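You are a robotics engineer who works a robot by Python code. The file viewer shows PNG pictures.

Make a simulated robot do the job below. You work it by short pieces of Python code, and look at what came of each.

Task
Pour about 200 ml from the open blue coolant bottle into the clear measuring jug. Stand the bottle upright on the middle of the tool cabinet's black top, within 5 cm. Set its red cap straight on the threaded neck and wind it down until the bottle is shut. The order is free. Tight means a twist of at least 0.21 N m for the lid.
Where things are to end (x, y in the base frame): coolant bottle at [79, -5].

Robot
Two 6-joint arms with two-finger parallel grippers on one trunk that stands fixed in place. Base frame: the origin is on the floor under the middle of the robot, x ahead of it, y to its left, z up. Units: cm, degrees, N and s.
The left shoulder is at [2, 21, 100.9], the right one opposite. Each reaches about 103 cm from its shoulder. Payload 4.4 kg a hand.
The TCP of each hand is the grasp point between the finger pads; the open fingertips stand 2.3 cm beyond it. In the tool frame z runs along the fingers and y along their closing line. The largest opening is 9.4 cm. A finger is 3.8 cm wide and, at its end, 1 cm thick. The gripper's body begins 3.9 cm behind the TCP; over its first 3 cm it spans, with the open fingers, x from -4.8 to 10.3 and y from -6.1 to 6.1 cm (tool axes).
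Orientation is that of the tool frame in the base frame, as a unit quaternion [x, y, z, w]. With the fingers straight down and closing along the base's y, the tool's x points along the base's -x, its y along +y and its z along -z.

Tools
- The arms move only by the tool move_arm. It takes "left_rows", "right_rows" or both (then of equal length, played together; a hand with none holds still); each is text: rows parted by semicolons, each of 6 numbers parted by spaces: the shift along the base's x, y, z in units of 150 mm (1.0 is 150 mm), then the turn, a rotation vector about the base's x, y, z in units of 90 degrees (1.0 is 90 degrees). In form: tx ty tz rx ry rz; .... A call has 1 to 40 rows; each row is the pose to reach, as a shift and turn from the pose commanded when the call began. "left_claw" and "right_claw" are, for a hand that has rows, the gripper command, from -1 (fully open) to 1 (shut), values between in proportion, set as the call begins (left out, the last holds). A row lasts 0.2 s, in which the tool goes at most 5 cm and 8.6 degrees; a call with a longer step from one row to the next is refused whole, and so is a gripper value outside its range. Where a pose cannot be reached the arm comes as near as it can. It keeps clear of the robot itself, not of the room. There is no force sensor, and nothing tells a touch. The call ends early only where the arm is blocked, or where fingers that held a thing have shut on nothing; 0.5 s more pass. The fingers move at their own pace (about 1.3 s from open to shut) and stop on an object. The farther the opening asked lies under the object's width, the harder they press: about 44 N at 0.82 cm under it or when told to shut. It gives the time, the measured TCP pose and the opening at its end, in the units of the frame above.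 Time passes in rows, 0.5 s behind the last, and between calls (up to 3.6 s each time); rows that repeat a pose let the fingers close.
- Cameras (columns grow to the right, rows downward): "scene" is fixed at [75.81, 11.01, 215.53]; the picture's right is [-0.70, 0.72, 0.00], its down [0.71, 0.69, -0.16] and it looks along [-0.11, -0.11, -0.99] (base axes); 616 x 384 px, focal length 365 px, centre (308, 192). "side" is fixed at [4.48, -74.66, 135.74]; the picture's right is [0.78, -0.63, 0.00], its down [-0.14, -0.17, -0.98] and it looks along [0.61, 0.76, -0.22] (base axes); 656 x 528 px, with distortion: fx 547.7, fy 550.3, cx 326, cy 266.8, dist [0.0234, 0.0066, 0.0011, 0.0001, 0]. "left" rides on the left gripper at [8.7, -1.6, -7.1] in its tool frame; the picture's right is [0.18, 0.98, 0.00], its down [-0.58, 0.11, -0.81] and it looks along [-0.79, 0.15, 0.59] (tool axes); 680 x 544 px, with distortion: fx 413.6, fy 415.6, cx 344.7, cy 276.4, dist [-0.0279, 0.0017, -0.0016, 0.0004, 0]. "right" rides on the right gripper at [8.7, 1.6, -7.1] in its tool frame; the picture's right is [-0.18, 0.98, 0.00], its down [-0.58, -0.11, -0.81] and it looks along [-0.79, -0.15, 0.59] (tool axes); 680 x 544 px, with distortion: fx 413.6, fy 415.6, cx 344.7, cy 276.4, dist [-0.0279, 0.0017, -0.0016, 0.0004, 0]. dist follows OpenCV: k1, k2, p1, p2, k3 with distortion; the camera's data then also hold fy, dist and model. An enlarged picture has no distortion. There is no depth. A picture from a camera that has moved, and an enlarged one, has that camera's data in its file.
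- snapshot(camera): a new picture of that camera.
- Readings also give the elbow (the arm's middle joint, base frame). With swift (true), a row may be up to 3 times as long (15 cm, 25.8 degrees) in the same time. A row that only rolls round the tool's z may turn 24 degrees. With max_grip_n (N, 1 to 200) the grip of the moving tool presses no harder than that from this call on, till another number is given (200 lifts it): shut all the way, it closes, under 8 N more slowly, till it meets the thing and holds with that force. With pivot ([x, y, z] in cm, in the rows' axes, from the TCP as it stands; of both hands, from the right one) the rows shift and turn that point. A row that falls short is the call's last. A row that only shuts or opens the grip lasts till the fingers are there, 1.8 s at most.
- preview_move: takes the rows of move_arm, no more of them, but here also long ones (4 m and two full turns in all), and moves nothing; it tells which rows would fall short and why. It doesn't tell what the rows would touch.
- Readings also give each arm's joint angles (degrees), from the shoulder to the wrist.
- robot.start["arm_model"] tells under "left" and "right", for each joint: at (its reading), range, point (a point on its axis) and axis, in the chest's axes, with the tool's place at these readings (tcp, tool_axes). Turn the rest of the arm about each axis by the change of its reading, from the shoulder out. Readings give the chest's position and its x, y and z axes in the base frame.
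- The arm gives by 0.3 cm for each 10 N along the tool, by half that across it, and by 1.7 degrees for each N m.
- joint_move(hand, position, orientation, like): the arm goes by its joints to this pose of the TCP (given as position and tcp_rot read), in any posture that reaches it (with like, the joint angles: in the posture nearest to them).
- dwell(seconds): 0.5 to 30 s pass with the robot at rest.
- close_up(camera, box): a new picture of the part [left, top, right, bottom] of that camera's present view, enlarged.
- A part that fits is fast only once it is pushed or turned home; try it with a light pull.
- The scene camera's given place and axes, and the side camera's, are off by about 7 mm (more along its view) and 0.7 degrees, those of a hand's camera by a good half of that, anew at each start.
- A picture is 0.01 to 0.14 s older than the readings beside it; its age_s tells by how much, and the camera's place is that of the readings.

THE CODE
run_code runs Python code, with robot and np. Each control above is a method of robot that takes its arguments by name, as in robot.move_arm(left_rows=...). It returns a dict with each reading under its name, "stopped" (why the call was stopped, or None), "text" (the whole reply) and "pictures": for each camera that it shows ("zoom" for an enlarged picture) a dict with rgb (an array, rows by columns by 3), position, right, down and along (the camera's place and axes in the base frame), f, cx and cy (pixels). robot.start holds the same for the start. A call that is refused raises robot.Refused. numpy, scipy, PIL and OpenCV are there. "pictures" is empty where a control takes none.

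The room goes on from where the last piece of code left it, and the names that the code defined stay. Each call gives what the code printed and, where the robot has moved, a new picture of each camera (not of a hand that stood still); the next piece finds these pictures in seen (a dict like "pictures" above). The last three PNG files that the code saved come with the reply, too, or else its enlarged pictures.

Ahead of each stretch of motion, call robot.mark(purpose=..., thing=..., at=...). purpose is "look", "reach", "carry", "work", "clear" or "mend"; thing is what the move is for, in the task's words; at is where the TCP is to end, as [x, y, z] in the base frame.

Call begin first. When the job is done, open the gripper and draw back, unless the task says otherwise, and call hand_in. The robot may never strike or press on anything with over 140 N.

Request:
begin()

```text
The code runs in /workdir/runs/start0.
t: 0.0
left_position: [50.59, 15.84, 134.95]
left_tcp_rot: [0.001, 1.0, 0.0, -0.001]
left_gripper_width: 9.42
left_joint angles: [-32.2, 14.6, 0.0, 80.7, -16.9, 95.4, 32.1]
left_elbow: [15.24, 28.12, 145.38]
right_position: [47.19, -24.38, 141.01]
right_tcp_rot: [0.0, 1.0, -0.001, 0.0]
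right_gripper_width: 9.4
right_joint angles: [-28.3, 9.1, 0.0, 75.2, -18.2, 104.8, 25.1]
right_elbow: [12.32, -31.54, 145.44]
chest position: [0.14, -0.01, 100.93]
chest axes: [[1.0, 0.0, 0.0], [0.0, 1.0, 0.0], [0.0, 0.0, 1.0]]
at 0 s; pictures: scene, right, left, side
```

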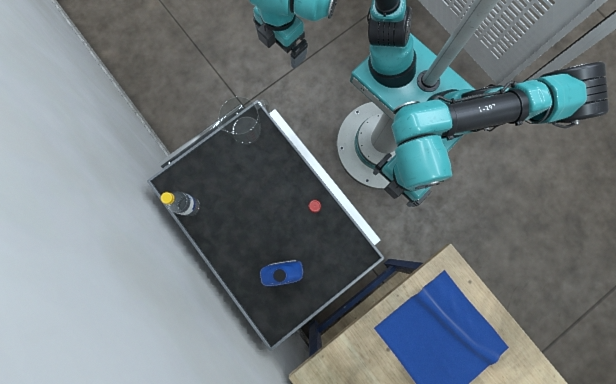

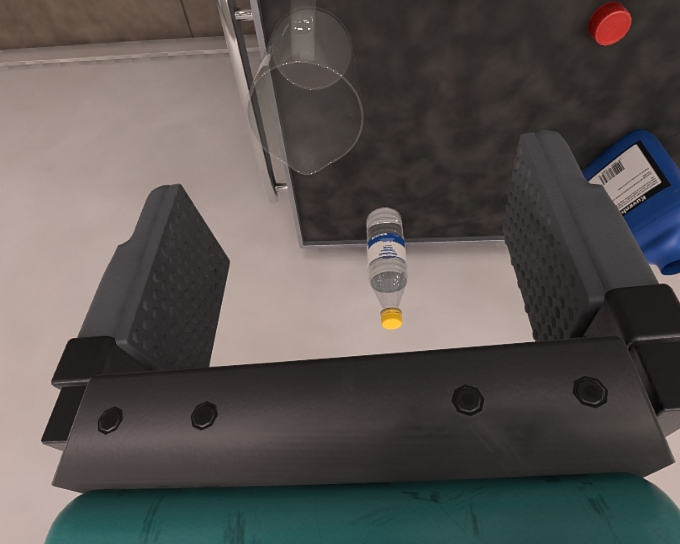

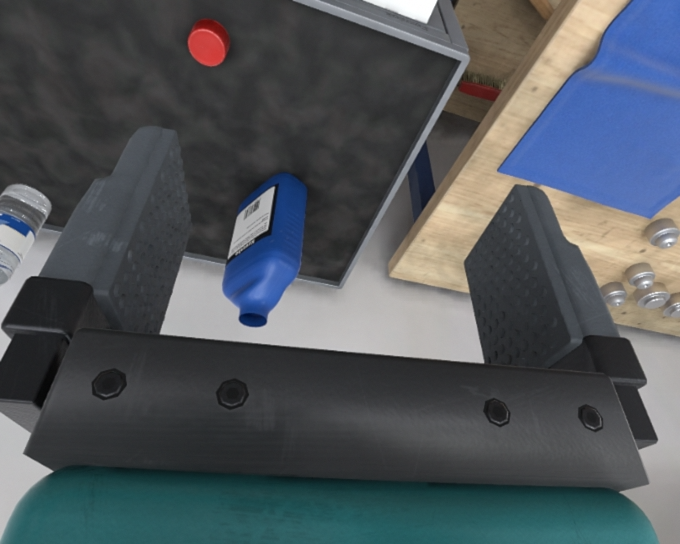

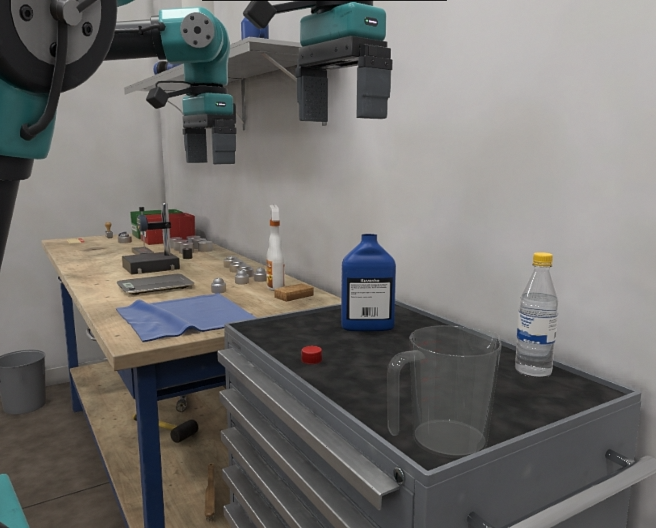

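```python
import json
print(robot.start.keys())
print(robot.start['text'] if 'text' in robot.start else '')
print(json.dumps(robot.start['arm_model'], default=lambda o: o.tolist())[:4000])
for k,v in robot.start['pictures'].items():
    print(k,{a:b for a,b in v.items() if a!='rgb'})
from PIL import Image
def save(p,name): Image.fromarray(p['rgb']).save(name)
z1=robot.close_up(camera='side',box=[290,220,440,370])['pictures']['zoom']; save(z1,'z1.png')
z2=robot.close_up(camera='side',box=[370,300,530,470])['pictures']['zoom']; save(z2,'z2.png')
z3=robot.close_up(camera='scene',box=[140,80,400,360])['pictures']['zoom']; save(z3,'z3.png')
for z in (z1,z2,z3): print(z['rgb'].shape,{a:b for a,b in z.items() if a!='rgb'})
```

```text
dict_keys(['stopped', 'text', 't', 'left_position', 'left_tcp_rot', 'left_gripper_width', 'left_joint angles', 'left_elbow', 'right_position', 'right_tcp_rot', 'right_gripper_width', 'right_joint angles', 'right_elbow', 'chest position', 'chest axes', 'pictures', 'arm_model'])
t: 0.0
left_position: [50.59, 15.84, 134.95]
left_tcp_rot: [0.001, 1.0, 0.0, -0.001]
left_gripper_width: 9.42
left_joint angles: [-32.2, 14.6, 0.0, 80.7, -16.9, 95.4, 32.1]
left_elbow: [15.24, 28.12, 145.38]
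right_position: [47.19, -24.38, 141.01]
right_tcp_rot: [0.0, 1.0, -0.001, 0.0]
right_gripper_width: 9.4
right_joint angles: [-28.3, 9.1, 0.0, 75.2, -18.2, 104.8, 25.1]
right_elbow: [12.32, -31.54, 145.44]
chest position: [0.14, -0.01, 100.93]
chest axes: [[1.0, 0.0, 0.0], [0.0, 1.0, 0.0], [0.0, 0.0, 1.0]]
{"left": {"at": [-32.15, 14.55, 0.0, 80.74, -16.89, 95.38, 32.08], "range": [[-129.0, 129.0], [-84.0, 118.0], [0.0, 0.0], [2.0, 147.0], [-164.0, 164.0], [-115.0, 115.0], [-172.0, 172.0]], "point": [[2.0, 14.84, -16.77], [2.0, 20.96, 0.0], [4.98, 23.86, 13.4], [15.31, 28.27, 44.42], [25.62, 23.21, 49.45], [50.61, 15.85, 51.83], [50.62, 15.84, 44.83]], "axis": [[0.0, 0.3429, 0.9394], [0.5322, 0.7953, -0.2903], [0.0, 0.0, 0.0], [0.5322, 0.7953, -0.2903], [-0.843, 0.5294, -0.095], [0.5319, 0.8468, -0.0011], [-0.0005, 0.0017, 1.0]], "slides": [false, false, false, false, false, false, false], "tcp": [50.62, 15.82, 34.13], "tool_axes": [[-1.0, 0.0009, -0.0005], [0.0009, 1.0, -0.0017], [0.0005, -0.0017, -1.0]]}, "right": {"at": [-28.33, 9.09, 0.0, 75.18, -18.21, 104.8, 25.05], "range": [[-129.0, 129.0], [-84.0, 118.0], [0.0, 0.0], [2.0, 147.0], [-164.0, 164.0], [-115.0, 115.0], [-172.0, 172.0]], "point": [[2.0, -14.84, -16.77], [2.0, -20.96, 0.0], [3.95, -24.72, 13.37], [12.07, -31.47, 44.63], [22.09, -28.2, 51.42], [47.14, -24.29, 57.86], [47.14, -24.3, 50.86]], "axis": [[0.0, 0.3429, -0.9394], [-0.4745, 0.8269, 0.3018], [0.0, 0.0, 0.0], [-0.4745, 0.8269, 0.3018], [0.8759, 0.4093, 0.2556], [-0.4233, 0.906, -0.0003], [0.0003, -0.0002, -1.0]], "slides": [false, false, false, false, false, false, false], "tcp": [47.14, -24.3, 40.16], "tool_axes": [[-1.0, 0.0002, -0.0003], [0.0002, 1.0, -0.0002], [0.0003, -0.0002, -1.0]]}}
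scene {'position': array([ 75.81,  11.01, 215.53]), 'right': array([-0.6953,  0.7187,  0.    ]), 'down': array([ 0.71  ,  0.6869, -0.1552]), 'along': array([-0.1115, -0.1079, -0.9879]), 'f': 365.4, 'cx': 308.0, 'cy': 192.0, 'age_s': 0.031}
right {'position': array([ 38.5 , -22.55, 148.2 ]), 'right': array([ 1.859e-01,  9.826e-01, -4.000e-04]), 'down': array([ 0.5801, -0.1095,  0.8071]), 'along': array([ 0.793 , -0.1502, -0.5904]), 'f': 413.6, 'cx': 344.7, 'cy': 276.4, 'fy': 415.6, 'dist': array([-0.0279,  0.0017, -0.0016,  0.0004,  0.    ]), 'model': 'radial', 'age_s': 0.034}
left {'position': array([ 41.86,  14.27, 142.15]), 'right': array([-0.1831,  0.9831, -0.0015]), 'down': array([0.5832, 0.1099, 0.8048]), 'along': array([ 0.7914,  0.1464, -0.5935]), 'f': 413.6, 'cx': 344.7, 'cy': 276.4, 'fy': 415.6, 'dist': array([-0.0279,  0.0017, -0.0016,  0.0004,  0.    ]), 'model': 'radial', 'age_s': 0.016}
side {'position': array([  4.48, -74.66, 135.74]), 'right': array([ 0.7801, -0.6257,  0.    ]), 'down': array([-0.1353, -0.1687, -0.9763]), 'along': array([ 0.6109,  0.7616, -0.2162]), 'f': 547.7, 'cx': 326.0, 'cy': 266.8, 'fy': 550.3, 'dist': array([0.0234, 0.0066, 0.0011, 0.0001, 0.    ]), 'model': 'radial', 'age_s': 0.032}
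(527, 656, 3) {'position': array([  4.48, -74.66, 135.74]), 'right': array([ 0.7801, -0.6257,  0.    ]), 'down': array([-0.1353, -0.1687, -0.9763]), 'along': array([ 0.6109,  0.7616, -0.2162]), 'f': 1935.8, 'cx': 190.3, 'cy': 164.7, 'age_s': 0.032}
(527, 656, 3) {'position': array([  4.48, -74.66, 135.74]), 'right': array([ 0.7801, -0.6257,  0.    ]), 'down': array([-0.1353, -0.1687, -0.9763]), 'along': array([ 0.6109,  0.7616, -0.2162]), 'f': 1714.6, 'cx': -58.8, 'cy': -102.9, 'age_s': 0.032}
(384, 616, 3) {'position': array([ 75.81,  11.01, 215.53]), 'right': array([-0.6953,  0.7187,  0.    ]), 'down': array([ 0.71  ,  0.6869, -0.1552]), 'along': array([-0.1115, -0.1079, -0.9879]), 'f': 501.2, 'cx': 360.1, 'cy': 153.6, 'age_s': 0.031}
at 0 s; pictures: z1.png, z2.png, z3.png
```

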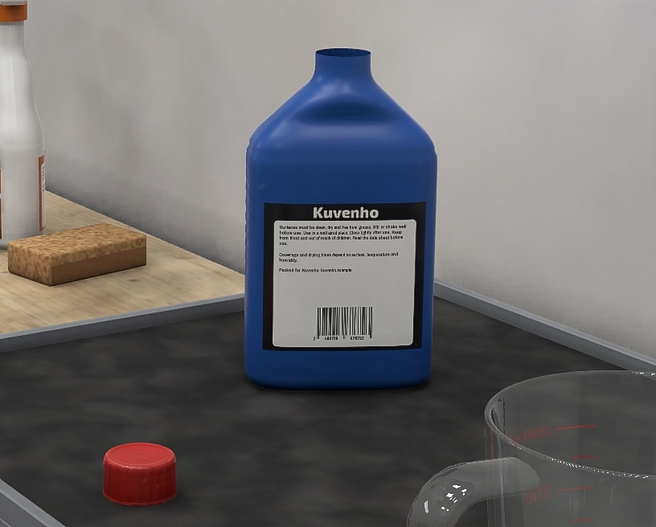

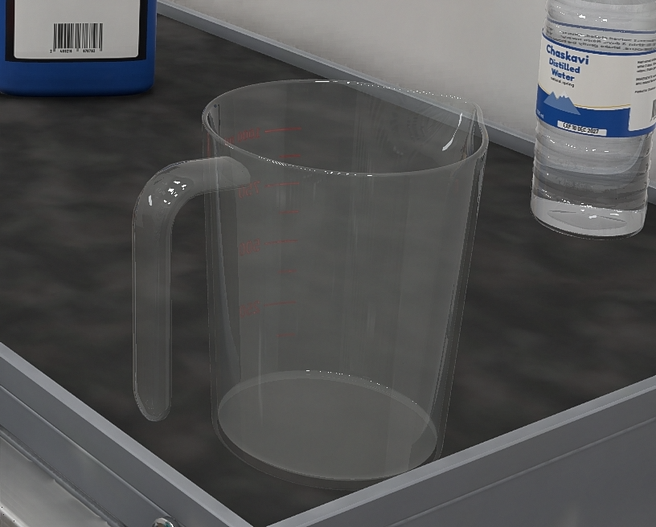

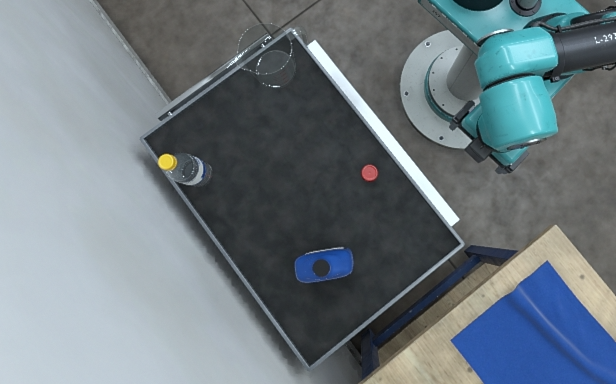

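```python
import cv2
from scipy.spatial.transform import Rotation as R
from scipy.optimize import least_squares
def Kd(p):
    K=np.array([[p['f'],0,p['cx']],[0,p.get('fy',p['f']),p['cy']],[0,0,1.]])
    d=np.array(p.get('dist',np.zeros(5)),float)
    return K,d
def ray(p,u,v):
    K,d=Kd(p)
    x,y=cv2.undistortPoints(np.array([[[u,v]]],float),K,d)[0,0]
    r=x*np.array(p['right'])+y*np.array(p['down'])+np.array(p['along'])
    return np.array(p['position'],float),r/np.linalg.norm(r)
def proj(p,X):
    X=np.atleast_2d(np.array(X,float))
    K,d=Kd(p)
    M=np.array([p['right'],p['down'],p['along']])
    c=(X-np.array(p['position']))@M.T
    uv,_=cv2.projectPoints(c,np.zeros(3),np.zeros(3),K,d)
    return uv[:,0,:]
def onz(p,u,v,z):
    o,r=ray(p,u,v); return o+r*(z-o[2])/r[2]
def tri(*obs):
    A=np.zeros((3,3));b=np.zeros(3);rs=[]
    for p,u,v in obs:
        o,r=ray(p,u,v);M=np.eye(3)-np.outer(r,r);A+=M;b+=M@o;rs.append((o,M))
    X=np.linalg.solve(A,b)
    return X.round(2),[round(float(np.linalg.norm(M@(X-o))),2) for o,M in rs]
def zoom(cam,box,name=None):
    z=robot.close_up(camera=cam,box=box)['pictures']['zoom']
    if name: save(z,name)
    return z
P0=robot.start['pictures']
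a1=zoom('scene',[230,240,334,305],'a1.png')
a2=zoom('scene',[190,88,294,153],'a2.png')
a3=zoom('scene',[290,195,394,270],'a3.png')
```

```text
at 0 s; pictures: a1.png, a2.png, a3.png
```

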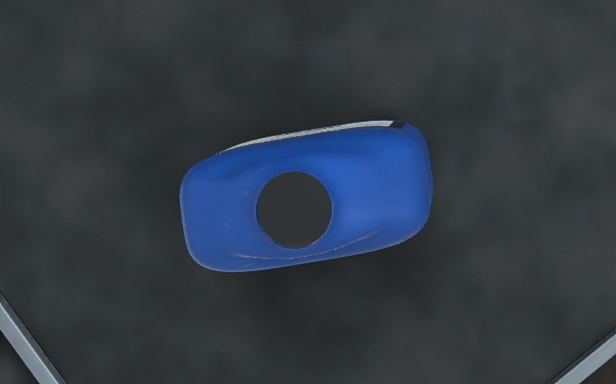

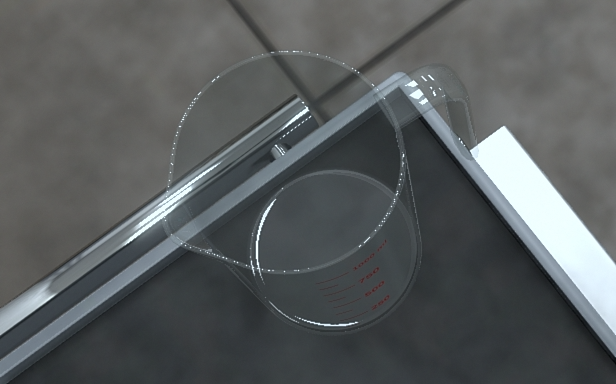

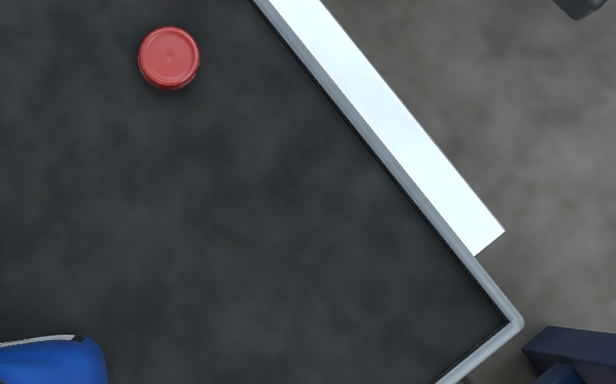

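```python
b1=zoom('left',[170,165,370,335],'b1.png')
b2=zoom('right',[200,0,420,185],'b2.png')
b3=zoom('left',[150,0,270,96],'b3.png')
```

```text
at 0 s; pictures: b1.png, b2.png, b3.png
```

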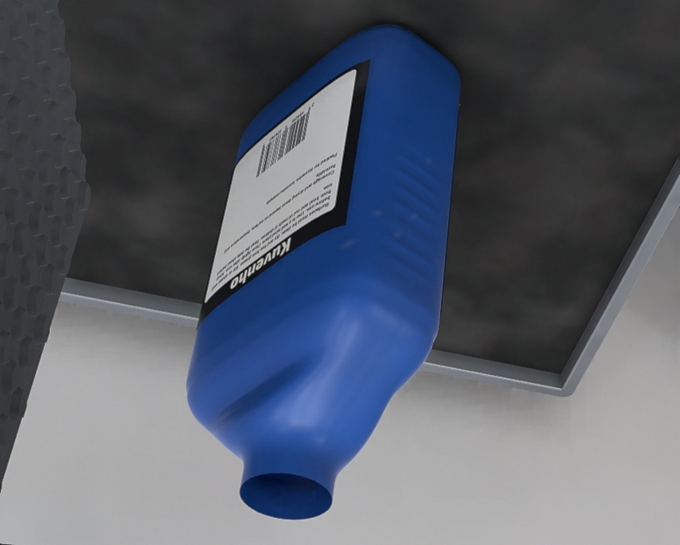

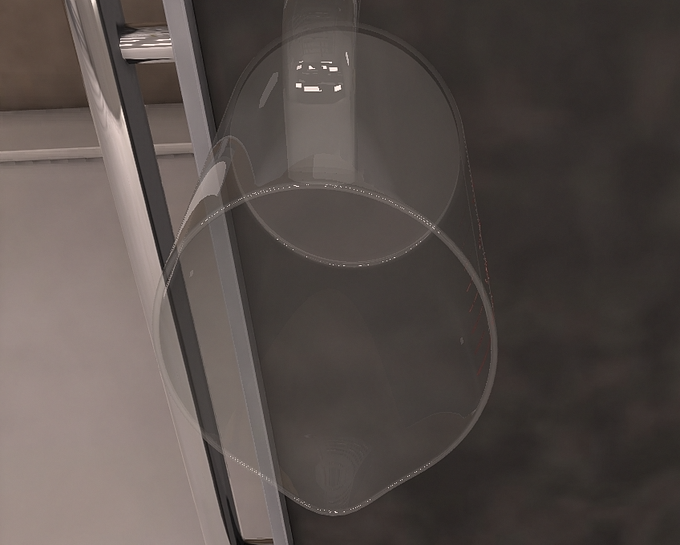

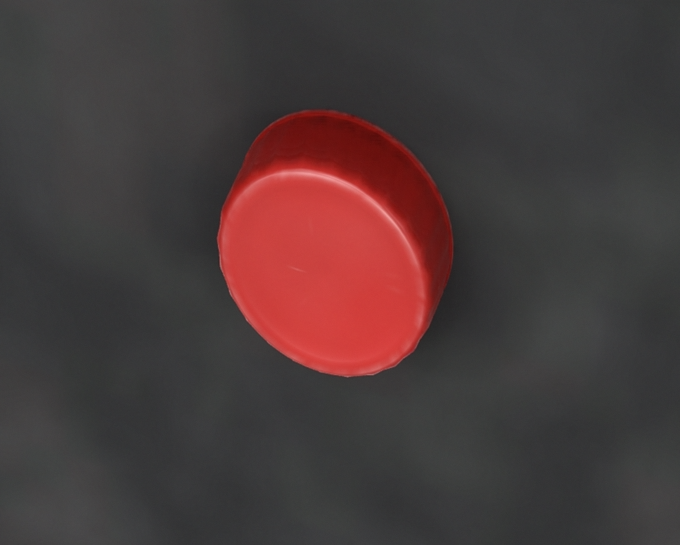

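```python
print('neck',tri((a1,294.5,210),(z1,343,52.5),(b1,286,496)))
print(' a1,z1',tri((a1,294.5,210),(z1,343,52.5)),' a1,b1',tri((a1,294.5,210),(b1,286,496)),'z1 b1',tri((z1,343,52.5),(b1,286,496)))
print('cap top',tri((a3,169,56),(z1,139.5,456),(b3,323,272),(P0['right'],613,26)))
print(' ',tri((a3,169,56),(z1,139.5,456)),tri((b3,323,272),(P0['right'],613,26)))
print('jug bottom',tri((a2,334,247),(z2,328,425),(b2,348,147)))
print('jug rim',tri((a2,286,161),(z2,343,127),(b2,326,340)))
print('spout',tri((a2,166,234),(b2,337,514)))
print('water cap',tri((P0['scene'],166.5,198),(P0['side'],543,255),(P0['right'],392,321)))
print('corner near-left',tri((a3,523,324),(P0['left'],469,57),(P0['side'],225,325)))
print('corner far-left',tri((P0['scene'],271,348.5),(b1,570,395)))
print('corner far-right',tri((P0['scene'],148.5,181),(P0['side'],640,391),(P0['right'],300,247)))
print('corner near-right',tri((a2,402,72),(P0['side'],428,477)))
```

```text
neck (array([ 85.7 ,  10.95, 116.96]), [0.6, 0.45, 0.38])
 a1,z1 (array([ 85.55,  10.7 , 116.84]), [0.47, 0.47])  a1,b1 (array([ 85.91,  10.82, 117.06]), [0.44, 0.44]) z1 b1 (array([ 85.68,  11.33, 116.93]), [0.25, 0.25])
cap top (array([64.19,  3.51, 98.04]), [0.57, 0.42, 0.31, 0.19])
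  (array([63.97,  3.2 , 98.04]), [0.41, 0.41]) (array([64.47,  3.74, 97.79]), [0.05, 0.05])
jug bottom (array([ 61.46, -31.33,  96.4 ]), [0.5, 0.16, 0.41])
jug rim (array([ 61.54, -31.35, 110.33]), [0.52, 0.22, 0.31])
spout (array([ 68.65, -32.83, 110.9 ]), [0.36, 0.36])
water cap (array([ 92.34, -25.68, 117.32]), [0.51, 0.4, 0.11])
corner near-left (array([60.66, 31.04, 96.48]), [0.6, 0.46, 0.41])
corner far-left (array([105.15,  24.51,  97.59]), [0.8, 0.8])
corner far-right (array([ 96.15, -42.01,  97.13]), [0.29, 0.42, 0.15])
corner near-right (array([ 51.33, -36.23,  96.84]), [0.21, 0.21])
at 0 s; pictures: none, as the robot has not moved
```

```python
c1=zoom('scene',[266,266,294,284],'c1.png')
c2=zoom('side',[120,0,280,175],'c2.png')
c3=zoom('side',[230,0,410,135],'c3.png')
```

```text
at 0 s; pictures: c1.png, c2.png, c3.png
```

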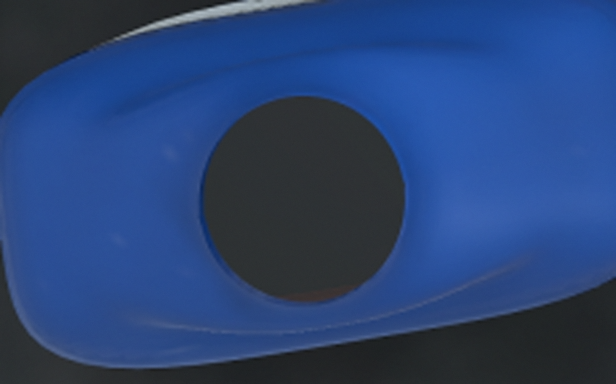

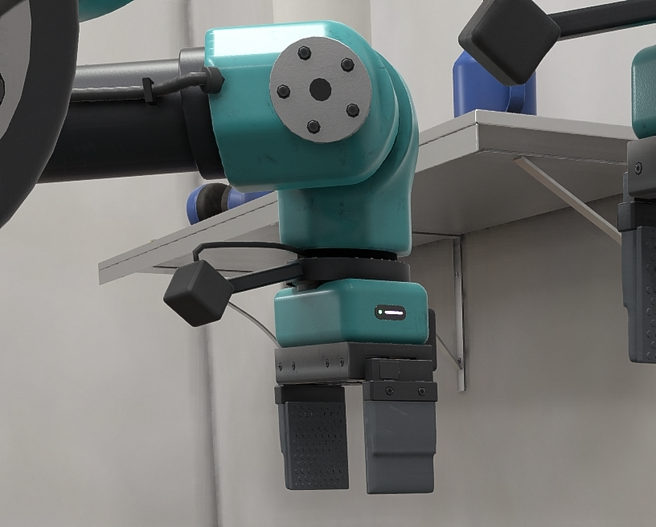

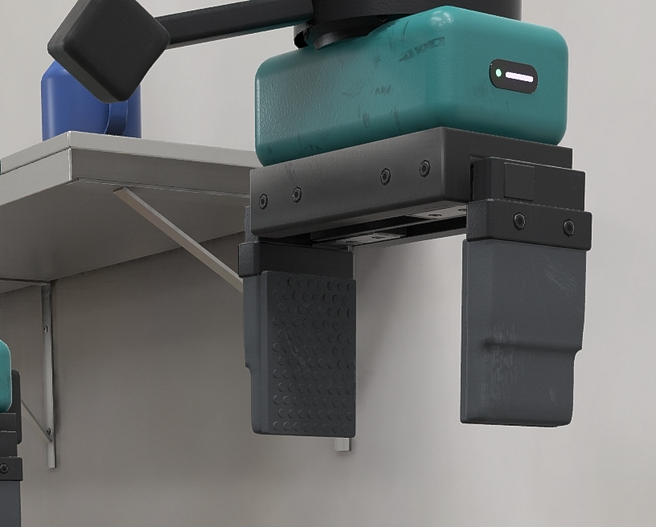

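```python
AM=robot.start['arm_model']; CH=np.array([0,0,100.9])
def fk(h,q,pts=False):
    m=AM[h]; Rm=np.eye(3); t=np.zeros(3); P=[]
    for i in range(7):
        ax=np.array(m['axis'][i],float); p=np.array(m['point'][i],float)
        P.append(Rm@p+t+CH)
        if np.linalg.norm(ax)<.5: continue
        Ri=R.from_rotvec(ax/np.linalg.norm(ax)*np.radians(q[i]-m['at'][i])).as_matrix()
        t=t+Rm@(p-Ri@p); Rm=Rm@Ri
    pos=Rm@np.array(m['tcp'])+t+CH; Ro=Rm@np.array(m['tool_axes']).T
    return (pos,Ro,np.array(P)) if pts else (pos,Ro)
IDX=[0,1,3,4,5,6]
def ik(h,pos,Ro,q0,lim=True):
    rg=np.array(AM[h]['range'])[IDX]
    def f(x):
        q=np.zeros(7);q[IDX]=x;p,r=fk(h,q)
        return np.r_[p-pos,20*R.from_matrix(r@Ro.T).as_rotvec()]
    x0=np.array(q0,float)[IDX]
    if lim: s=least_squares(f,np.clip(x0,rg[:,0]+.1,rg[:,1]-.1),bounds=(rg[:,0],rg[:,1]))
    else: s=least_squares(f,x0)
    q=np.zeros(7);q[IDX]=s.x
    return q.round(1),round(float(np.linalg.norm(s.fun)),2)
def allik(h,pos,Ro,n=40):
    rg=np.array(AM[h]['range']);out=[];rs=np.random.RandomState(0)
    for i in range(n):
        q,e=ik(h,pos,Ro,rs.uniform(rg[:,0],rg[:,1]))
        if e<.05 and not any(np.abs(q-o).max()<2 for o in out): out.append(q)
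    return out
def Rside(yaw,pitch,up=1):
    # tool z heading yaw, pitched down by pitch; tool x up (up=1)
    y,p=np.radians([yaw,pitch])
    z=np.array([np.cos(y)*np.cos(p),np.sin(y)*np.cos(p),-np.sin(p)])
    x=up*np.array([np.cos(y)*np.sin(p),np.sin(y)*np.sin(p),np.cos(p)])
    return np.array([x,np.cross(z,x),z]).T
for nm,pos,Ro in [('grasp',[83.3,12.8,105],Rside(-37,0)),('pour -37',[50,-22,119],Rside(-37,85)),('pour -70',[56,-17,119],Rside(-70,85)),('pour -90',[61.5,-16,119],Rside(-90,85)),('place-37',[76.6,-3.2,105],Rside(-37,0)),('place-70',[78,-2.2,105],Rside(-70,0))]:
    print(nm)
    for q in allik('left',np.array(pos,float),Ro): 
        print('   ',q,fk('left',q,True)[2][3].round(0))
```

```text
grasp
    [  3.2  48.9   0.   75.6 113.4  41.6  34.3] [ 40.  32. 126.]
    [  -3.5   47.5    0.    94.9  -44.   -47.9 -170.6] [ 39.  29. 129.]
pour -37
    [ -53.5   41.8    0.    77.3  -13.9   72.8 -158.6] [ 22.   6. 141.]
pour -70
    [-46.6  42.5   0.   72.5 -12.1  75.4 160.5] [ 26.   8. 139.]
pour -90
    [-42.7  48.5   0.   60.  -11.1  82.1 135.3] [ 30.   6. 136.]
place-37
    [ -8.2  49.    0.   90.1 139.6  43.5   9.4] [ 40.  25. 129.]
place-70
    [-6.4 54.6  0.  67.4 87.2 57.1 56.4] [ 42.  25. 125.]
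    [  -7.3   52.7    0.    91.4  -78.   -58.2 -149.7] [ 41.  25. 126.]
at 0 s; pictures: none, as the robot has not moved
```

```python
def tips(st,h):
    p=np.array(st[h+'_position']);Ro=R.from_quat(st[h+'_tcp_rot']).as_matrix();w=st[h+'_gripper_width']/2
    return {(sx,sy,o):p+Ro@np.array([sx*1.9,sy*(w+o),2.3]) for sx in(-1,1) for sy in(-1,1) for o in(0,1)}
for h,c in(('right',c3),('left',c2)):
    for k,X in tips(robot.start,h).items(): print(h,k,X.round(1),proj(c,X).round(0),proj(P0[h],X).round(1))
d1=zoom('left',[110,110,210,190],'d1.png')
d2=zoom('left',[455,175,575,271],'d2.png')
d3=zoom('side',[395,320,505,460],'d3.png')
```

```text
right (-1, -1, 0) [ 49.1 -29.1 138.7] [[555. 422.]] [[222.2 254.4]]
right (-1, -1, 1) [ 49.1 -30.1 138.7] [[578. 420.]] [[196.8 257.6]]
right (-1, 1, 0) [ 49.1 -19.7 138.7] [[361. 433.]] [[490.1 220.2]]
right (-1, 1, 1) [ 49.1 -18.7 138.7] [[343. 434.]] [[521.6 216.2]]
right (1, -1, 0) [ 45.3 -29.1 138.7] [[462. 418.]] [[167.7 172.8]]
right (1, -1, 1) [ 45.3 -30.1 138.7] [[485. 416.]] [[136.9 178. ]]
right (1, 1, 0) [ 45.3 -19.7 138.7] [[272. 430.]] [[503.5 118.2]]
right (1, 1, 1) [ 45.3 -18.7 138.7] [[254. 431.]] [[544.1 111.9]]
left (-1, -1, 0) [ 52.5  11.1 132.6] [[426. 491.]] [[192.5 221.4]]
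left (-1, -1, 1) [ 52.5  10.1 132.6] [[435. 491.]] [[161.  217.4]]
left (-1, 1, 0) [ 52.5  20.5 132.6] [[350. 487.]] [[461.5 255.4]]
left (-1, 1, 1) [ 52.5  21.5 132.6] [[343. 487.]] [[487.1 258.6]]
left (1, -1, 0) [ 48.7  11.1 132.7] [[366. 492.]] [[177.1 119.7]]
left (1, -1, 1) [ 48.7  10.1 132.7] [[374. 493.]] [[136.7 113.4]]
left (1, 1, 0) [ 48.7  20.6 132.7] [[293. 488.]] [[514.6 173.8]]
left (1, 1, 1) [ 48.7  21.6 132.7] [[285. 488.]] [[545.6 178.9]]
at 0 s; pictures: d1.png, d2.png, d3.png
```

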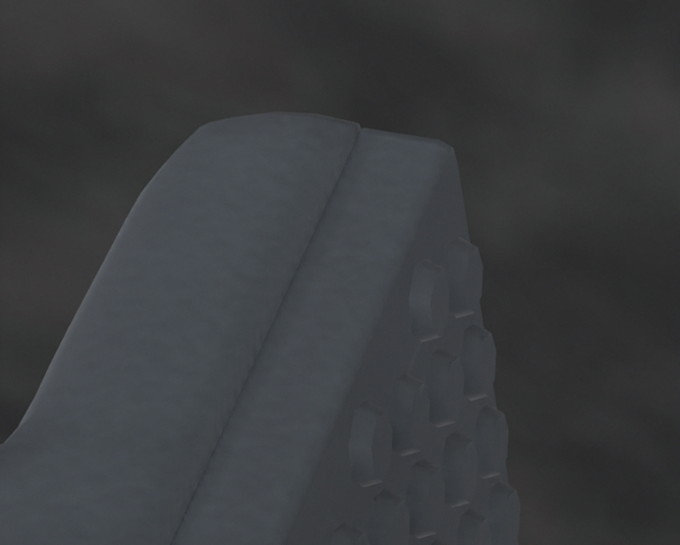

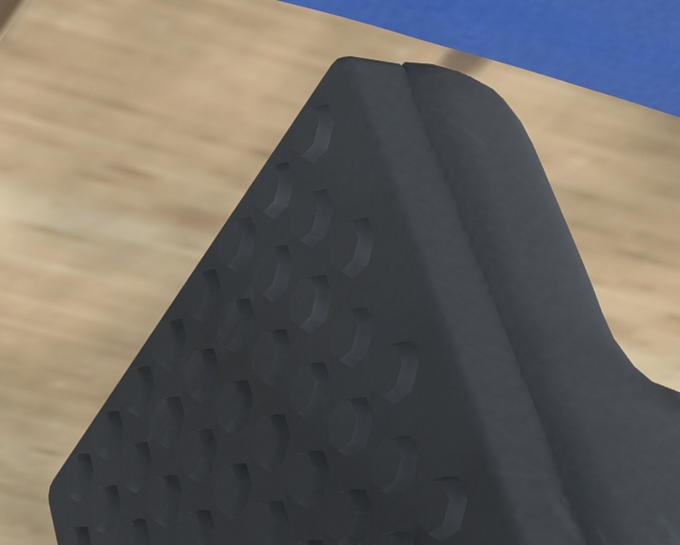

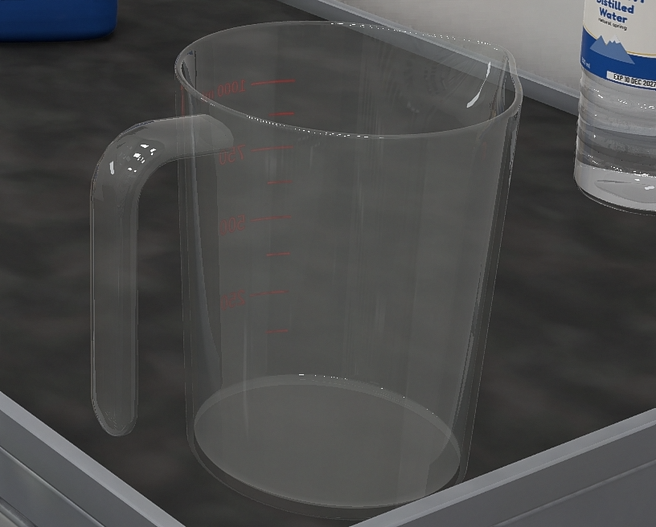

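```python
CAMS=['scene','side','left','right']
COR={c:np.zeros(6) for c in CAMS}
def fix(p,cam,cor=None):
    c=(COR if cor is None else cor)[cam]
    M=np.array([p['right'],p['down'],p['along']],float).T
    U,_,Vt=np.linalg.svd(M);M=U@Vt
    M2=M@R.from_rotvec(np.radians(c[3:])).as_matrix()
    q=dict(p);q['position']=np.array(p['position'])+M@c[:3];q['right'],q['down'],q['along']=M2.T
    return q
def pose(st,h): return np.array(st[h+'_position'],float),R.from_quat(st[h+'_tcp_rot']).as_matrix()
def campose_tool(p,h):
    # tool pose implied by the picture's nominal camera pose
    M=np.array([p['right'],p['down'],p['along']],float).T
    Ro=M@MC[h].T
    return np.array(p['position'])-Ro@TC[h],Ro
MC={};TC={}
for h,s in(('left',-1),('right',1)):
    t=np.array([8.7,1.6*s,-7.1]);al=np.array([-.7928,-.1482*s,.5912]);al/=np.linalg.norm(al)
    rt=np.array([al[1],-al[0],0]);rt/=np.linalg.norm(rt);MC[h]=np.array([rt,np.cross(al,rt),al]).T
    p_,R_=pose(robot.start,h);print(h,(R_.T@(P0[h]['position']-p_)).round(3),(R_.T@np.array([P0[h]['right'],P0[h]['down'],P0[h]['along']]).T).T.round(4));TC[h]=t
S0=robot.start
OBS=[]
def ob(name,*l):
    for cam,p,u,v in l: OBS.append((name,cam,p,u,v,None))
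def obt(name,h,st,*l):
    for cam,p,u,v in l: OBS.append((name,cam,p,u,v,(h,st)))
ob('neck',('scene',a1,294.5,210),('side',z1,343,52.5),('left',b1,286,496))
ob('cap',('scene',a3,169,56),('side',z1,139.5,456),('left',b3,323,272),('right',P0['right'],613,26))
ob('jugb',('scene',a2,334,247),('side',z2,328,425),('right',b2,348,147))
ob('spout',('scene',a2,166,234),('right',b2,337,514))
ob('wcap',('scene',P0['scene'],166.5,198),('side',P0['side'],543,254.5),('right',P0['right'],392,322))
ob('cNL',('scene',a3,523,324),('left',P0['left'],469,57),('side',P0['side'],225,325))
ob('cFL',('scene',P0['scene'],271,348.5),('left',b1,570,395))
ob('cFR',('scene',P0['scene'],148.5,181),('side',P0['side'],640,391),('right',P0['right'],300,247))
ob('cNR',('scene',a2,402,72),('side',P0['side'],428,477))
L,Rr=P0['left'],P0['right']
for nm,l,r in [(('pad',1,-1),(177,130.5),(180,183)),(('pad',-1,-1),(191,227),(230,261)),(('pad',1,1),(515,184),(521,132)),(('pad',-1,1),(463,262),(502,229)),
  (('scr',-1,1),(109,383.5),(110,420)),(('scr',-1,0),(232,394),(204,415)),(('scr',1,0),(497,411.5),(468,400)),(('scr',1,1),(591,417.5),(590,391))]:
    obt(nm,'left',S0,('left',L,*l));obt(nm,'right',S0,('right',Rr,*r))
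for nm,uv in [(('scr',1,1),(263,201)),(('scr',1,0),(297,194)),(('scr',-1,0),(385,176)),(('scr',-1,1),(424,168)),(('pad',-1,1),(355,436)),(('pad',1,1),(268,434)),(('pad',1,-1),(460,422))]:
    obt(nm,'right',S0,('side',c3,*uv))
for nm,uv in [(('pad',-1,1),(348,488)),(('pad',1,1),(293,489)),(('pad',1,-1),(366,493))]:
    obt(nm,'left',S0,('side',c2,*uv))
def BA():
    global COR,PT,G
    names=sorted({o[0] for o in OBS if o[5] is None})
    X0=[tri(*[(o[2],o[3],o[4]) for o in OBS if o[0]==n])[0] for n in names]
    g0=np.array([1.85,2.25,2.6,-4.9,2.6,4.6]);gs=np.array([.07,.07,1,1,1,1])
    sg=np.r_[[.4,.4,.6,.4,.4,.4]*2,[.23,.23,.3,.23,.23,.23]*2]
    def res(x,show=False):
        cor={c:x[6*i:6*i+6] for i,c in enumerate(CAMS)};g=x[24:30];P=x[30:].reshape(-1,3);r=[x[:24]/sg,(g-g0)/gs]
        for nm,cam,p,u,v,t in OBS:
            if t is None: X=P[names.index(nm)]
            else:
                h,st=t;pp,Ro=pose(st,h)
                if nm[0]=='pad': loc=[nm[1]*g[0],nm[2]*st[h+'_gripper_width']/2,g[1]]
                else: loc=[g[2],nm[1]*g[4+nm[2]],g[3]]
                X=pp+Ro@np.array(loc)
            e=proj(fix(p,cam,cor),X)[0]-[u,v]
            d=np.linalg.norm(X-p['position'])
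            s=np.hypot(1.,(0.03 if d<20 else .08)*p['f']/d)
            if show and np.abs(e/s).max()>1.5: print(nm,cam,e.round(1),round(s,1))
            r.append(e/s)
        return np.concatenate(r)
    s=least_squares(res,np.r_[np.zeros(24),g0,np.ravel(X0)],loss='soft_l1',f_scale=2)
    x=s.x;res(x,True);COR={c:x[6*i:6*i+6] for i,c in enumerate(CAMS)};G=x[24:30];PT=dict(zip(names,x[30:].reshape(-1,3)))
    sd=np.sqrt(np.diag(np.linalg.inv(s.jac.T@s.jac)))[30:].reshape(-1,3)
    for c in CAMS: print(c,COR[c].round(2))
    print(G.round(2))
    for n,d in zip(names,sd): print(n,PT[n].round(2),d.round(2))
BA()
```

```text
left [ 8.741 -1.587 -7.183] [[ 0.1851  0.9827  0.0019]
 [-0.5814  0.1111 -0.806 ]
 [-0.7923  0.148   0.5919]]
right [ 8.69   1.816 -7.194] [[-0.1859  0.9826 -0.0016]
 [-0.5801 -0.1111 -0.8069]
 [-0.793  -0.149   0.5907]]
scene [ 0.26  0.   -0.15 -0.17  0.19 -0.39]
side [-0.04 -0.08 -0.36 -0.03  0.1   0.15]
left [ 0.03 -0.11  0.04  0.35 -0.13 -0.08]
right [-0.49 -0.26  0.03 -0.08  0.5  -0.27]
[ 1.84  2.23  2.61 -4.82  2.12  3.87]
cFL [105.02  25.12  96.97] [0.48 0.22 0.43]
cFR [ 96.44 -41.85  96.69] [0.36 0.21 0.32]
cNL [60.48 31.26 96.45] [0.17 0.18 0.28]
cNR [ 51.45 -35.88  96.43] [0.18 0.15 0.24]
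cap [64.01  3.65 97.84] [0.14 0.1  0.17]
jugb [ 61.52 -31.19  96.04] [0.16 0.12 0.21]
neck [ 85.66  11.17 116.76] [0.18 0.11 0.16]
spout [ 68.68 -32.68 110.4 ] [0.18 0.13 0.24]
wcap [ 92.55 -25.47 117.13] [0.29 0.17 0.23]
at 0 s; pictures: none, as the robot has not moved
```

```python
fa1,fz1,fb1,fa2,fz2,fb2,fd3,fb3,fa3=fix(a1,'scene'),fix(z1,'side'),fix(b1,'left'),fix(a2,'scene'),fix(z2,'side'),fix(b2,'right'),fix(d3,'side'),fix(b3,'left'),fix(a3,'scene')
def onplane(p,u,v,X,n):
    o,r=ray(p,u,v);n=np.array(n,float);return o+r*((np.array(X)-o)@n)/(r@n)
def circ(P):
    P=np.array(P)[:,:2];A=np.c_[2*P,np.ones(len(P))];s=np.linalg.lstsq(A,(P**2).sum(1),rcond=None)[0];r=np.sqrt(s[2]+s[0]**2+s[1]**2);return s[:2].round(2),round(r,2)
N=PT['neck']
# bottle outline from above
im=a1['rgb'].astype(int);m=((im[...,2]-im[...,0])>35).astype(np.uint8)
c=max(cv2.findContours(m,cv2.RETR_EXTERNAL,cv2.CHAIN_APPROX_NONE)[0],key=len)[:,0]
W=np.array([onz(fa1,u,v,110)[:2] for u,v in c]);print(cv2.minAreaRect(W.astype(np.float32)))
yaw=-37;e=np.array([np.cos(np.radians(yaw)),np.sin(np.radians(yaw)),0]);n=np.array([-e[1],e[0],0])
loc=np.c_[(W-N[:2])@e[:2],(W-N[:2])@n[:2]]
for s in range(-6,7):
    k=np.abs(loc[:,0]-s)<.1
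    if k.any(): print(s,loc[k,1].min().round(2),loc[k,1].max().round(2))
im=z1['rgb'].astype(int);m=((im[...,2]-im[...,0])>25)
for v in [53,62,72,80,90,105,120,135,150,170,200,300,360,378]:
    u=np.where(m[v,235:445])[0]+235
    A,B=onplane(fz1,u.min()-.5,v,N,n),onplane(fz1,u.max()+.5,v,N,n);print(v,A[2].round(2),((A-N)@e).round(2),((B-N)@e).round(2))
print('base front',onplane(fz1,340,389,N-2.8*n,n))
C=PT['cap'];d=C-fz1['position'];d[2]=0;d/=np.linalg.norm(d)
print('cap bottom',onplane(fz1,140,507,C-1.95*d,d),np.linalg.norm(onplane(fz1,103.5,480,C,d)-onplane(fz1,176,480,C,d)))
print('rim',circ([onz(fb2,u,v,110.1) for u,v in[(153,330),(497,350),(320,183),(205,220),(440,230),(470,422),(200,432)]]))
print('rim',circ([onz(fa2,u,v,110.1) for u,v in[(290,51),(405,160),(290,272),(172,150),(210,83),(375,90),(370,237)]]))
print('rim',circ([onz(fd3,u,v,110.1) for u,v in[(175,65),(523,92),(375,139),(300,20),(250,119),(470,129),(215,31)]]))
for z in (95.8,96,96.2):
    print('floor',z,circ([onz(fd3,u,v,z) for u,v in[(195,430),(460,460),(310,376),(345,509),(240,385),(420,408),(250,486)]]),circ([onz(fb2,u,v,z) for u,v in[(233,140),(463,150),(350,266),(348,29),(260,222),(435,228)]]))
```

```text
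((85.55553436279297, 11.190860748291016), (5.938832759857178, 12.163321495056152), 53.445953369140625)
-6 -2.36 1.06
-5 -2.68 2.38
-4 -2.91 2.7
-3 -3.0 2.83
-2 -3.01 2.88
-1 -3.02 2.92
0 -3.01 2.91
1 -2.99 2.93
2 -2.99 2.93
3 -2.91 2.88
4 -2.77 2.77
5 -2.48 2.53
6 -1.3 1.3
53 116.72 -1.73 1.67
62 116.16 -1.72 1.62
72 115.54 -1.84 1.7
80 115.04 -2.08 1.95
90 114.42 -2.82 2.52
105 113.48 -3.81 3.54
120 112.54 -4.86 4.5
135 111.6 -5.66 5.4
150 110.64 -5.97 5.8
170 109.37 -6.02 5.96
200 107.44 -6.02 5.94
300 100.92 -6.05 5.92
360 96.94 -6.1 5.89
378 95.73 -5.78 5.73
base front [83.80818474  9.05944577 95.88653925]
cap bottom [62.76076822  2.1487001  95.75043247] 3.925629900774175
rim (array([ 61.87, -31.35]), np.float64(5.94))
rim (array([ 61.66, -31.2 ]), np.float64(5.9))
rim (array([ 62.08, -30.81]), np.float64(6.09))
floor 95.8 (array([ 62.01, -30.81]), np.float64(4.77)) (array([ 61.96, -31.27]), np.float64(4.84))
floor 96 (array([ 61.72, -31.03]), np.float64(4.75)) (array([ 61.87, -31.24]), np.float64(4.82))
floor 96.2 (array([ 61.43, -31.25]), np.float64(4.72)) (array([ 61.78, -31.21]), np.float64(4.81))
at 0 s; pictures: none, as the robot has not moved
```

```python
from scipy.spatial.transform import Slerp
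from scipy.interpolate import CubicSpline, PchipInterpolator
RD=np.diag([-1.,1,-1])
CMD={h:(pose(S0,h)[0],RD.copy()) for h in('left','right')}
def Rz(a): return R.from_euler('z',a,degrees=True).as_matrix()
def ang(A,B): return np.degrees(R.from_matrix(A@B.T).magnitude())
def rows(h,path):
    p0,R0=CMD[h]
    return '; '.join(' '.join('%.5f'%v for v in np.r_[(p-p0)/15,R.from_matrix(Ro@R0.T).as_rotvec(degrees=True)/90]) for p,Ro in path)
def resample(fn,vl=4.,va=7.5,n=None,ramp=2.):
    s=np.linspace(0,1,201);Pp=[fn(x) for x in s]
    d=np.array([max(np.linalg.norm(b[0]-a[0])/vl,ang(a[1],b[1])/va,1e-9) for a,b in zip(Pp[:-1],Pp[1:])]);c=np.r_[0,np.cumsum(d)]
    if n is None: n=int(np.ceil(c[-1]+ramp))
    r=min(ramp,n/2);t=np.linspace(0,n,n*50+1);v=np.minimum(1,np.minimum(t,n-t)/r);x=np.r_[0,np.cumsum((v[1:]+v[:-1])/2)];x=x/x[-1]*c[-1]
    return [fn(float(np.interp(k,c,s))) for k in x[50::50]]
def lin(A,B):
    sl=Slerp([0,1],R.from_matrix([A[1],B[1]]))
    return lambda s:(A[0]+(np.array(B[0])-A[0])*s,sl(s).as_matrix())
LAST=S0
def go(left=None,right=None,quiet=False,**kw):
    global LAST
    a={}
    if left: a['left_rows']=rows('left',left)
    if right: a['right_rows']=rows('right',right)
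    r=robot.move_arm(**a,**kw);LAST=r
    for h,pa in(('left',left),('right',right)):
        if pa:
            CMD[h]=(np.array(pa[-1][0],float),pa[-1][1]);p,Ro=pose(r,h)
            if not quiet: print(h,'t',r['t'],p,'err',(p-CMD[h][0]).round(2),R.from_matrix(Ro@CMD[h][1].T).as_rotvec(degrees=True).round(2),'w',r[h+'_gripper_width'],r[h+'_joint angles'])
    if r['stopped']: print('STOPPED',r['text'])
    return r
def track(h,path,q=None,every=1):
    q=LAST[h+'_joint angles'] if q is None else q
    for i,(p,Ro) in enumerate(path):
        q,e_=ik(h,p,Ro,q)
        if i%every==0 or i==len(path)-1:
            J=fk(h,q,True)[2];print(i,p.round(1),Ro[:,2].round(2),q,e_,'elb',J[3].round(0),'wr',J[5].round(0))
    return q
YB=-36.6;RG=Rside(YB,0);B0=np.array([85.62,11.18,95.7]);PG=np.r_[B0[:2],106]-2.7*RG[:,2];PRE=PG-8*RG[:,2]
q0=np.array(S0['left_joint angles']);q1,_=ik('left',PRE,RG,[3,49,0,76,113,42,34]);print(q1)
def bez(P,s):
    P=[np.array(p,float) for p in P]
    while len(P)>1: P=[a+(b-a)*s for a,b in zip(P[:-1],P[1:])]
    return P[0]
def f1(s):
    Ro=fk('left',q0+(q1-q0)*s)[1]
    if s>=1: Ro=RG
    return bez([CMD['left'][0],[60,22,126],PRE-9*RG[:,2]+[0,0,2],PRE],s),R.from_matrix(Ro).as_matrix()
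path1=resample(f1,4,8);track('left',path1,every=2)
print(robot.preview_move(left_rows=rows('left',path1))['text'])
for xy in[(79,-5),(76.5,-5.7),(75.6,-6),(73,-7)]:
    for z in(120.5,117.7): print(xy,z,ik('right',np.r_[xy,z],RD,S0['right_joint angles']))
    print(robot.preview_move(right_rows=rows('right',[(np.r_[xy,120.7],RD)]))['text'])
```

```text
[  7.4  41.1   0.   88.4 114.6  46.5  29.5]
0 [ 51.   16.1 134.6] [-0.02 -0.03 -1.  ] [-31.   14.9   0.   80.2 -15.2  95.2  31.3] 0.0 elb [ 16.  28. 145.] wr [ 51.  17. 152.]
2 [ 53.7  17.7 131.7] [-0.12 -0.23 -0.97] [-23.4  18.    0.   75.8  -3.2  95.1  27.2] 0.0 elb [ 19.  29. 144.] wr [ 56.  22. 149.]
4 [ 56.7  19.1 128.2] [-0.2  -0.45 -0.87] [-15.4  21.9   0.   72.   10.2  95.   25.1] 0.0 elb [ 22.  30. 142.] wr [ 60.  27. 144.]
6 [ 59.6  20.1 124.5] [-0.21 -0.65 -0.73] [-8.4 25.8  0.  69.9 23.  93.9 25.4] 0.0 elb [ 26.  31. 140.] wr [ 63.  32. 137.]
8 [ 62.3  20.7 120.9] [-0.17 -0.81 -0.56] [-2.6 29.5  0.  69.5 35.  91.1 26.9] 0.0 elb [ 29.  33. 138.] wr [ 65.  35. 131.]
10 [ 64.9  21.  117.5] [-0.08 -0.92 -0.39] [ 2.1 32.6  0.  70.6 46.3 86.7 28.9] 0.0 elb [ 31.  35. 135.] wr [ 66.  37. 124.]
12 [ 67.4  21.  114.3] [ 0.07 -0.97 -0.24] [ 5.6 35.2  0.  73.  57.3 80.8 30.8] 0.0 elb [ 32.  36. 134.] wr [ 66.  38. 119.]
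14 [ 69.8  20.7 111.6] [ 0.23 -0.97 -0.11] [ 7.9 37.3  0.  76.1 68.2 73.9 32.1] 0.0 elb [ 33.  37. 132.] wr [ 66.  38. 114.]
16 [ 72.   20.2 109.3] [ 0.41 -0.91 -0.03] [ 9.1 38.9  0.  79.8 79.7 66.3 32.7] 0.0 elb [ 34.  37. 131.] wr [ 65.  36. 110.]
18 [ 74.1  19.3 107.5] [ 0.59 -0.81  0.02] [ 9.2 40.   0.  83.4 92.3 58.4 32.4] 0.0 elb [ 35.  37. 130.] wr [ 64.  34. 107.]
20 [ 76.1  18.2 106.3] [ 0.74 -0.67  0.02] [  8.3  40.8   0.   86.8 106.6  50.4  30.9] 0.0 elb [ 35.  37. 130.] wr [ 63.  30. 106.]
22 [ 77.   17.6 106. ] [ 0.8 -0.6  0. ] [  7.4  41.1   0.   88.4 114.6  46.5  29.5] 0.0 elb [ 36.  36. 130.] wr [ 63.  28. 106.]
every row is in reach
(79, -5) 120.5 (array([-24.8,  64.9,   0. ,  14.8, -19.8, 104.9,  19.9]), 1.74)
(79, -5) 117.7 (array([-24. ,  66.6,   0. ,  14.7, -19.4, 104.7,  19.8]), 0.84)
right hand would fall short: row 1 (row 1: the arm is stretched; short by 4.2 cm and 0.0 degrees; no clear posture reaches the last pose from here; it does with the tool turned by [21.0, -21.0, 0.0] degrees about the base axes)
(76.5, -5.7) 120.5 (array([-24.8,  62.1,   0. ,  19.9, -18.9, 105.9,  20.9]), 0.0)
(76.5, -5.7) 117.7 (array([-24.2,  57. ,   0. ,  34.7, -18.3,  96.4,  23.5]), 0.0)
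every row is in reach
(75.6, -6) 120.5 (array([-25. ,  56.5,   0. ,  31.7, -18.4, 100. ,  23. ]), 0.0)
(75.6, -6) 117.7 (array([-24.3,  54.1,   0. ,  40.6, -18.2,  93.6,  24.5]), 0.0)
every row is in reach
(73, -7) 120.5 (array([-25.1,  48.6,   0. ,  47.4, -18.1,  92.7,  25.7]), 0.0)
(73, -7) 117.7 (array([-24.5,  47.8,   0. ,  53. , -18.2,  87.9,  26.5]), 0.0)
every row is in reach
at 0 s; pictures: scene, side
```

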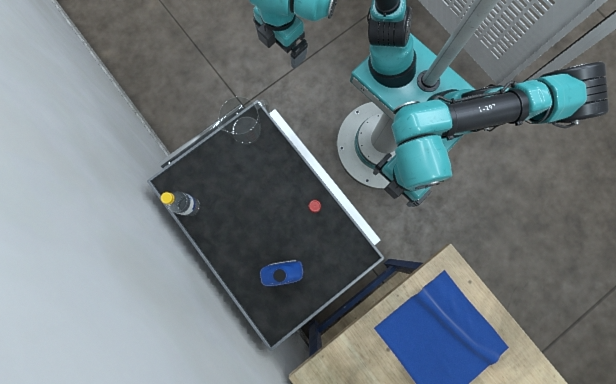

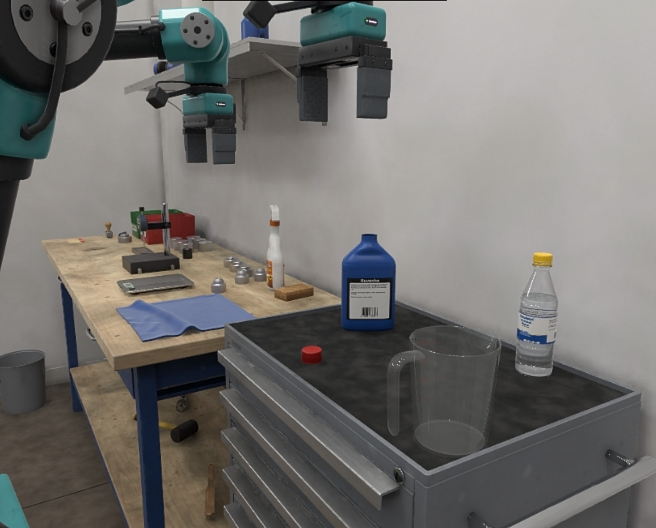

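```python
robot.mark(purpose='reach',thing='coolant bottle',at=PG.round(1).tolist())
r1=go(left=path1,left_claw=-1)
```

```text
left t 5.1 [ 77.23  17.66 106.05] err [0.2  0.1  0.05] [-0.03 -0.08  0.01] w 9.42 [7.4, 41.1, 0.0, 88.0, 114.4, 46.4, 29.8]
at 5 s; pictures: scene, left, side
```

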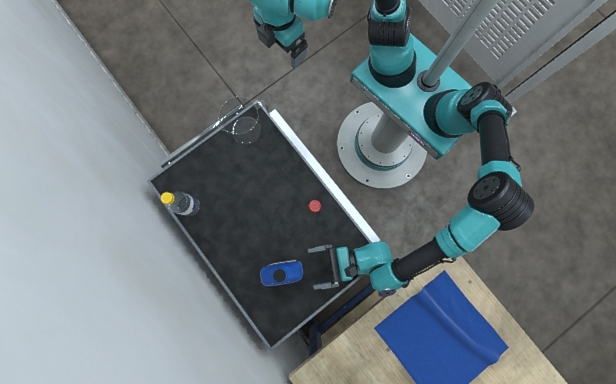

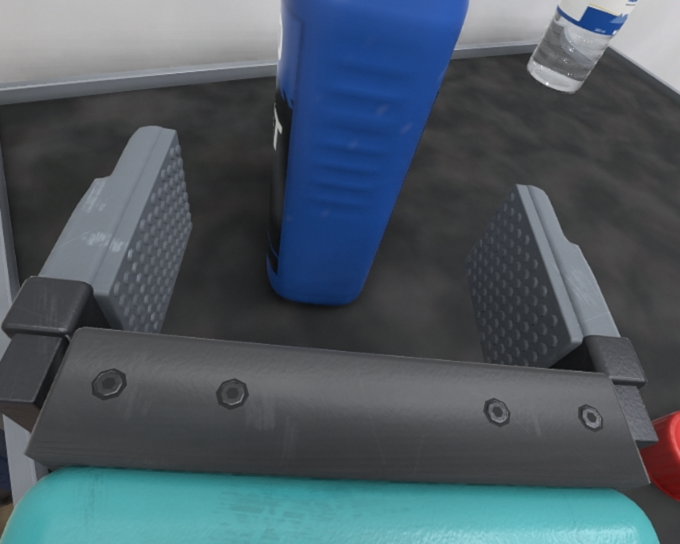

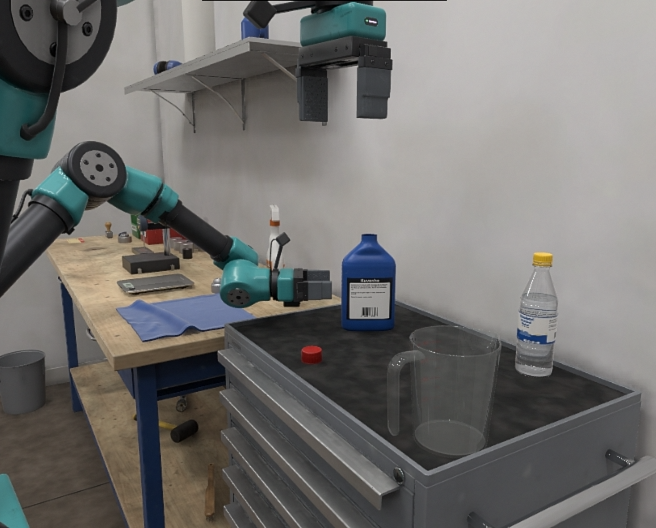

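```python
S1=r1;P1=dict(seen)
e1=zoom('scene',[255,235,365,304]);e2=zoom('side',[260,220,410,340])
def bottle_pts(base,Rb):
    # Rb columns: long, thin, up
    t=np.linspace(0,2*np.pi,73);out=[]
    for z in(0.6,5,10.3,14): out.append(np.c_[6*np.sign(np.cos(t))*np.abs(np.cos(t))**.5,2.95*np.sign(np.sin(t))*np.abs(np.sin(t))**.5,z+0*t])
    out.append(np.c_[1.7*np.cos(t),1.7*np.sin(t),21.05+0*t])
    return [base+o@Rb.T for o in out]
def draw(p,cam,lines,pts,name):
    im=p['rgb'].copy();f=fix(p,cam)
    for l in lines: cv2.polylines(im,[(proj(f,l)*8).round().astype(np.int32)],False,(0,255,0),1,cv2.LINE_AA,3)
    for X in pts: cv2.circle(im,tuple((proj(f,X)[0]*8).round().astype(int).tolist()),16,(255,255,0),-1,cv2.LINE_AA,3)
    Image.fromarray(im).save(name)
bl=bottle_pts(B0,Rz(YB));tp=[v for k,v in tips(S1,'left').items() if k[2]==0]
draw(P1['left'],'left',bl,tp,'o1.png');draw(e1,'scene',bl[-2:],tp,'o2.png');draw(e2,'side',bl,tp,'o3.png')
```

```text
at 5 s; pictures: o1.png, o2.png, o3.png
```

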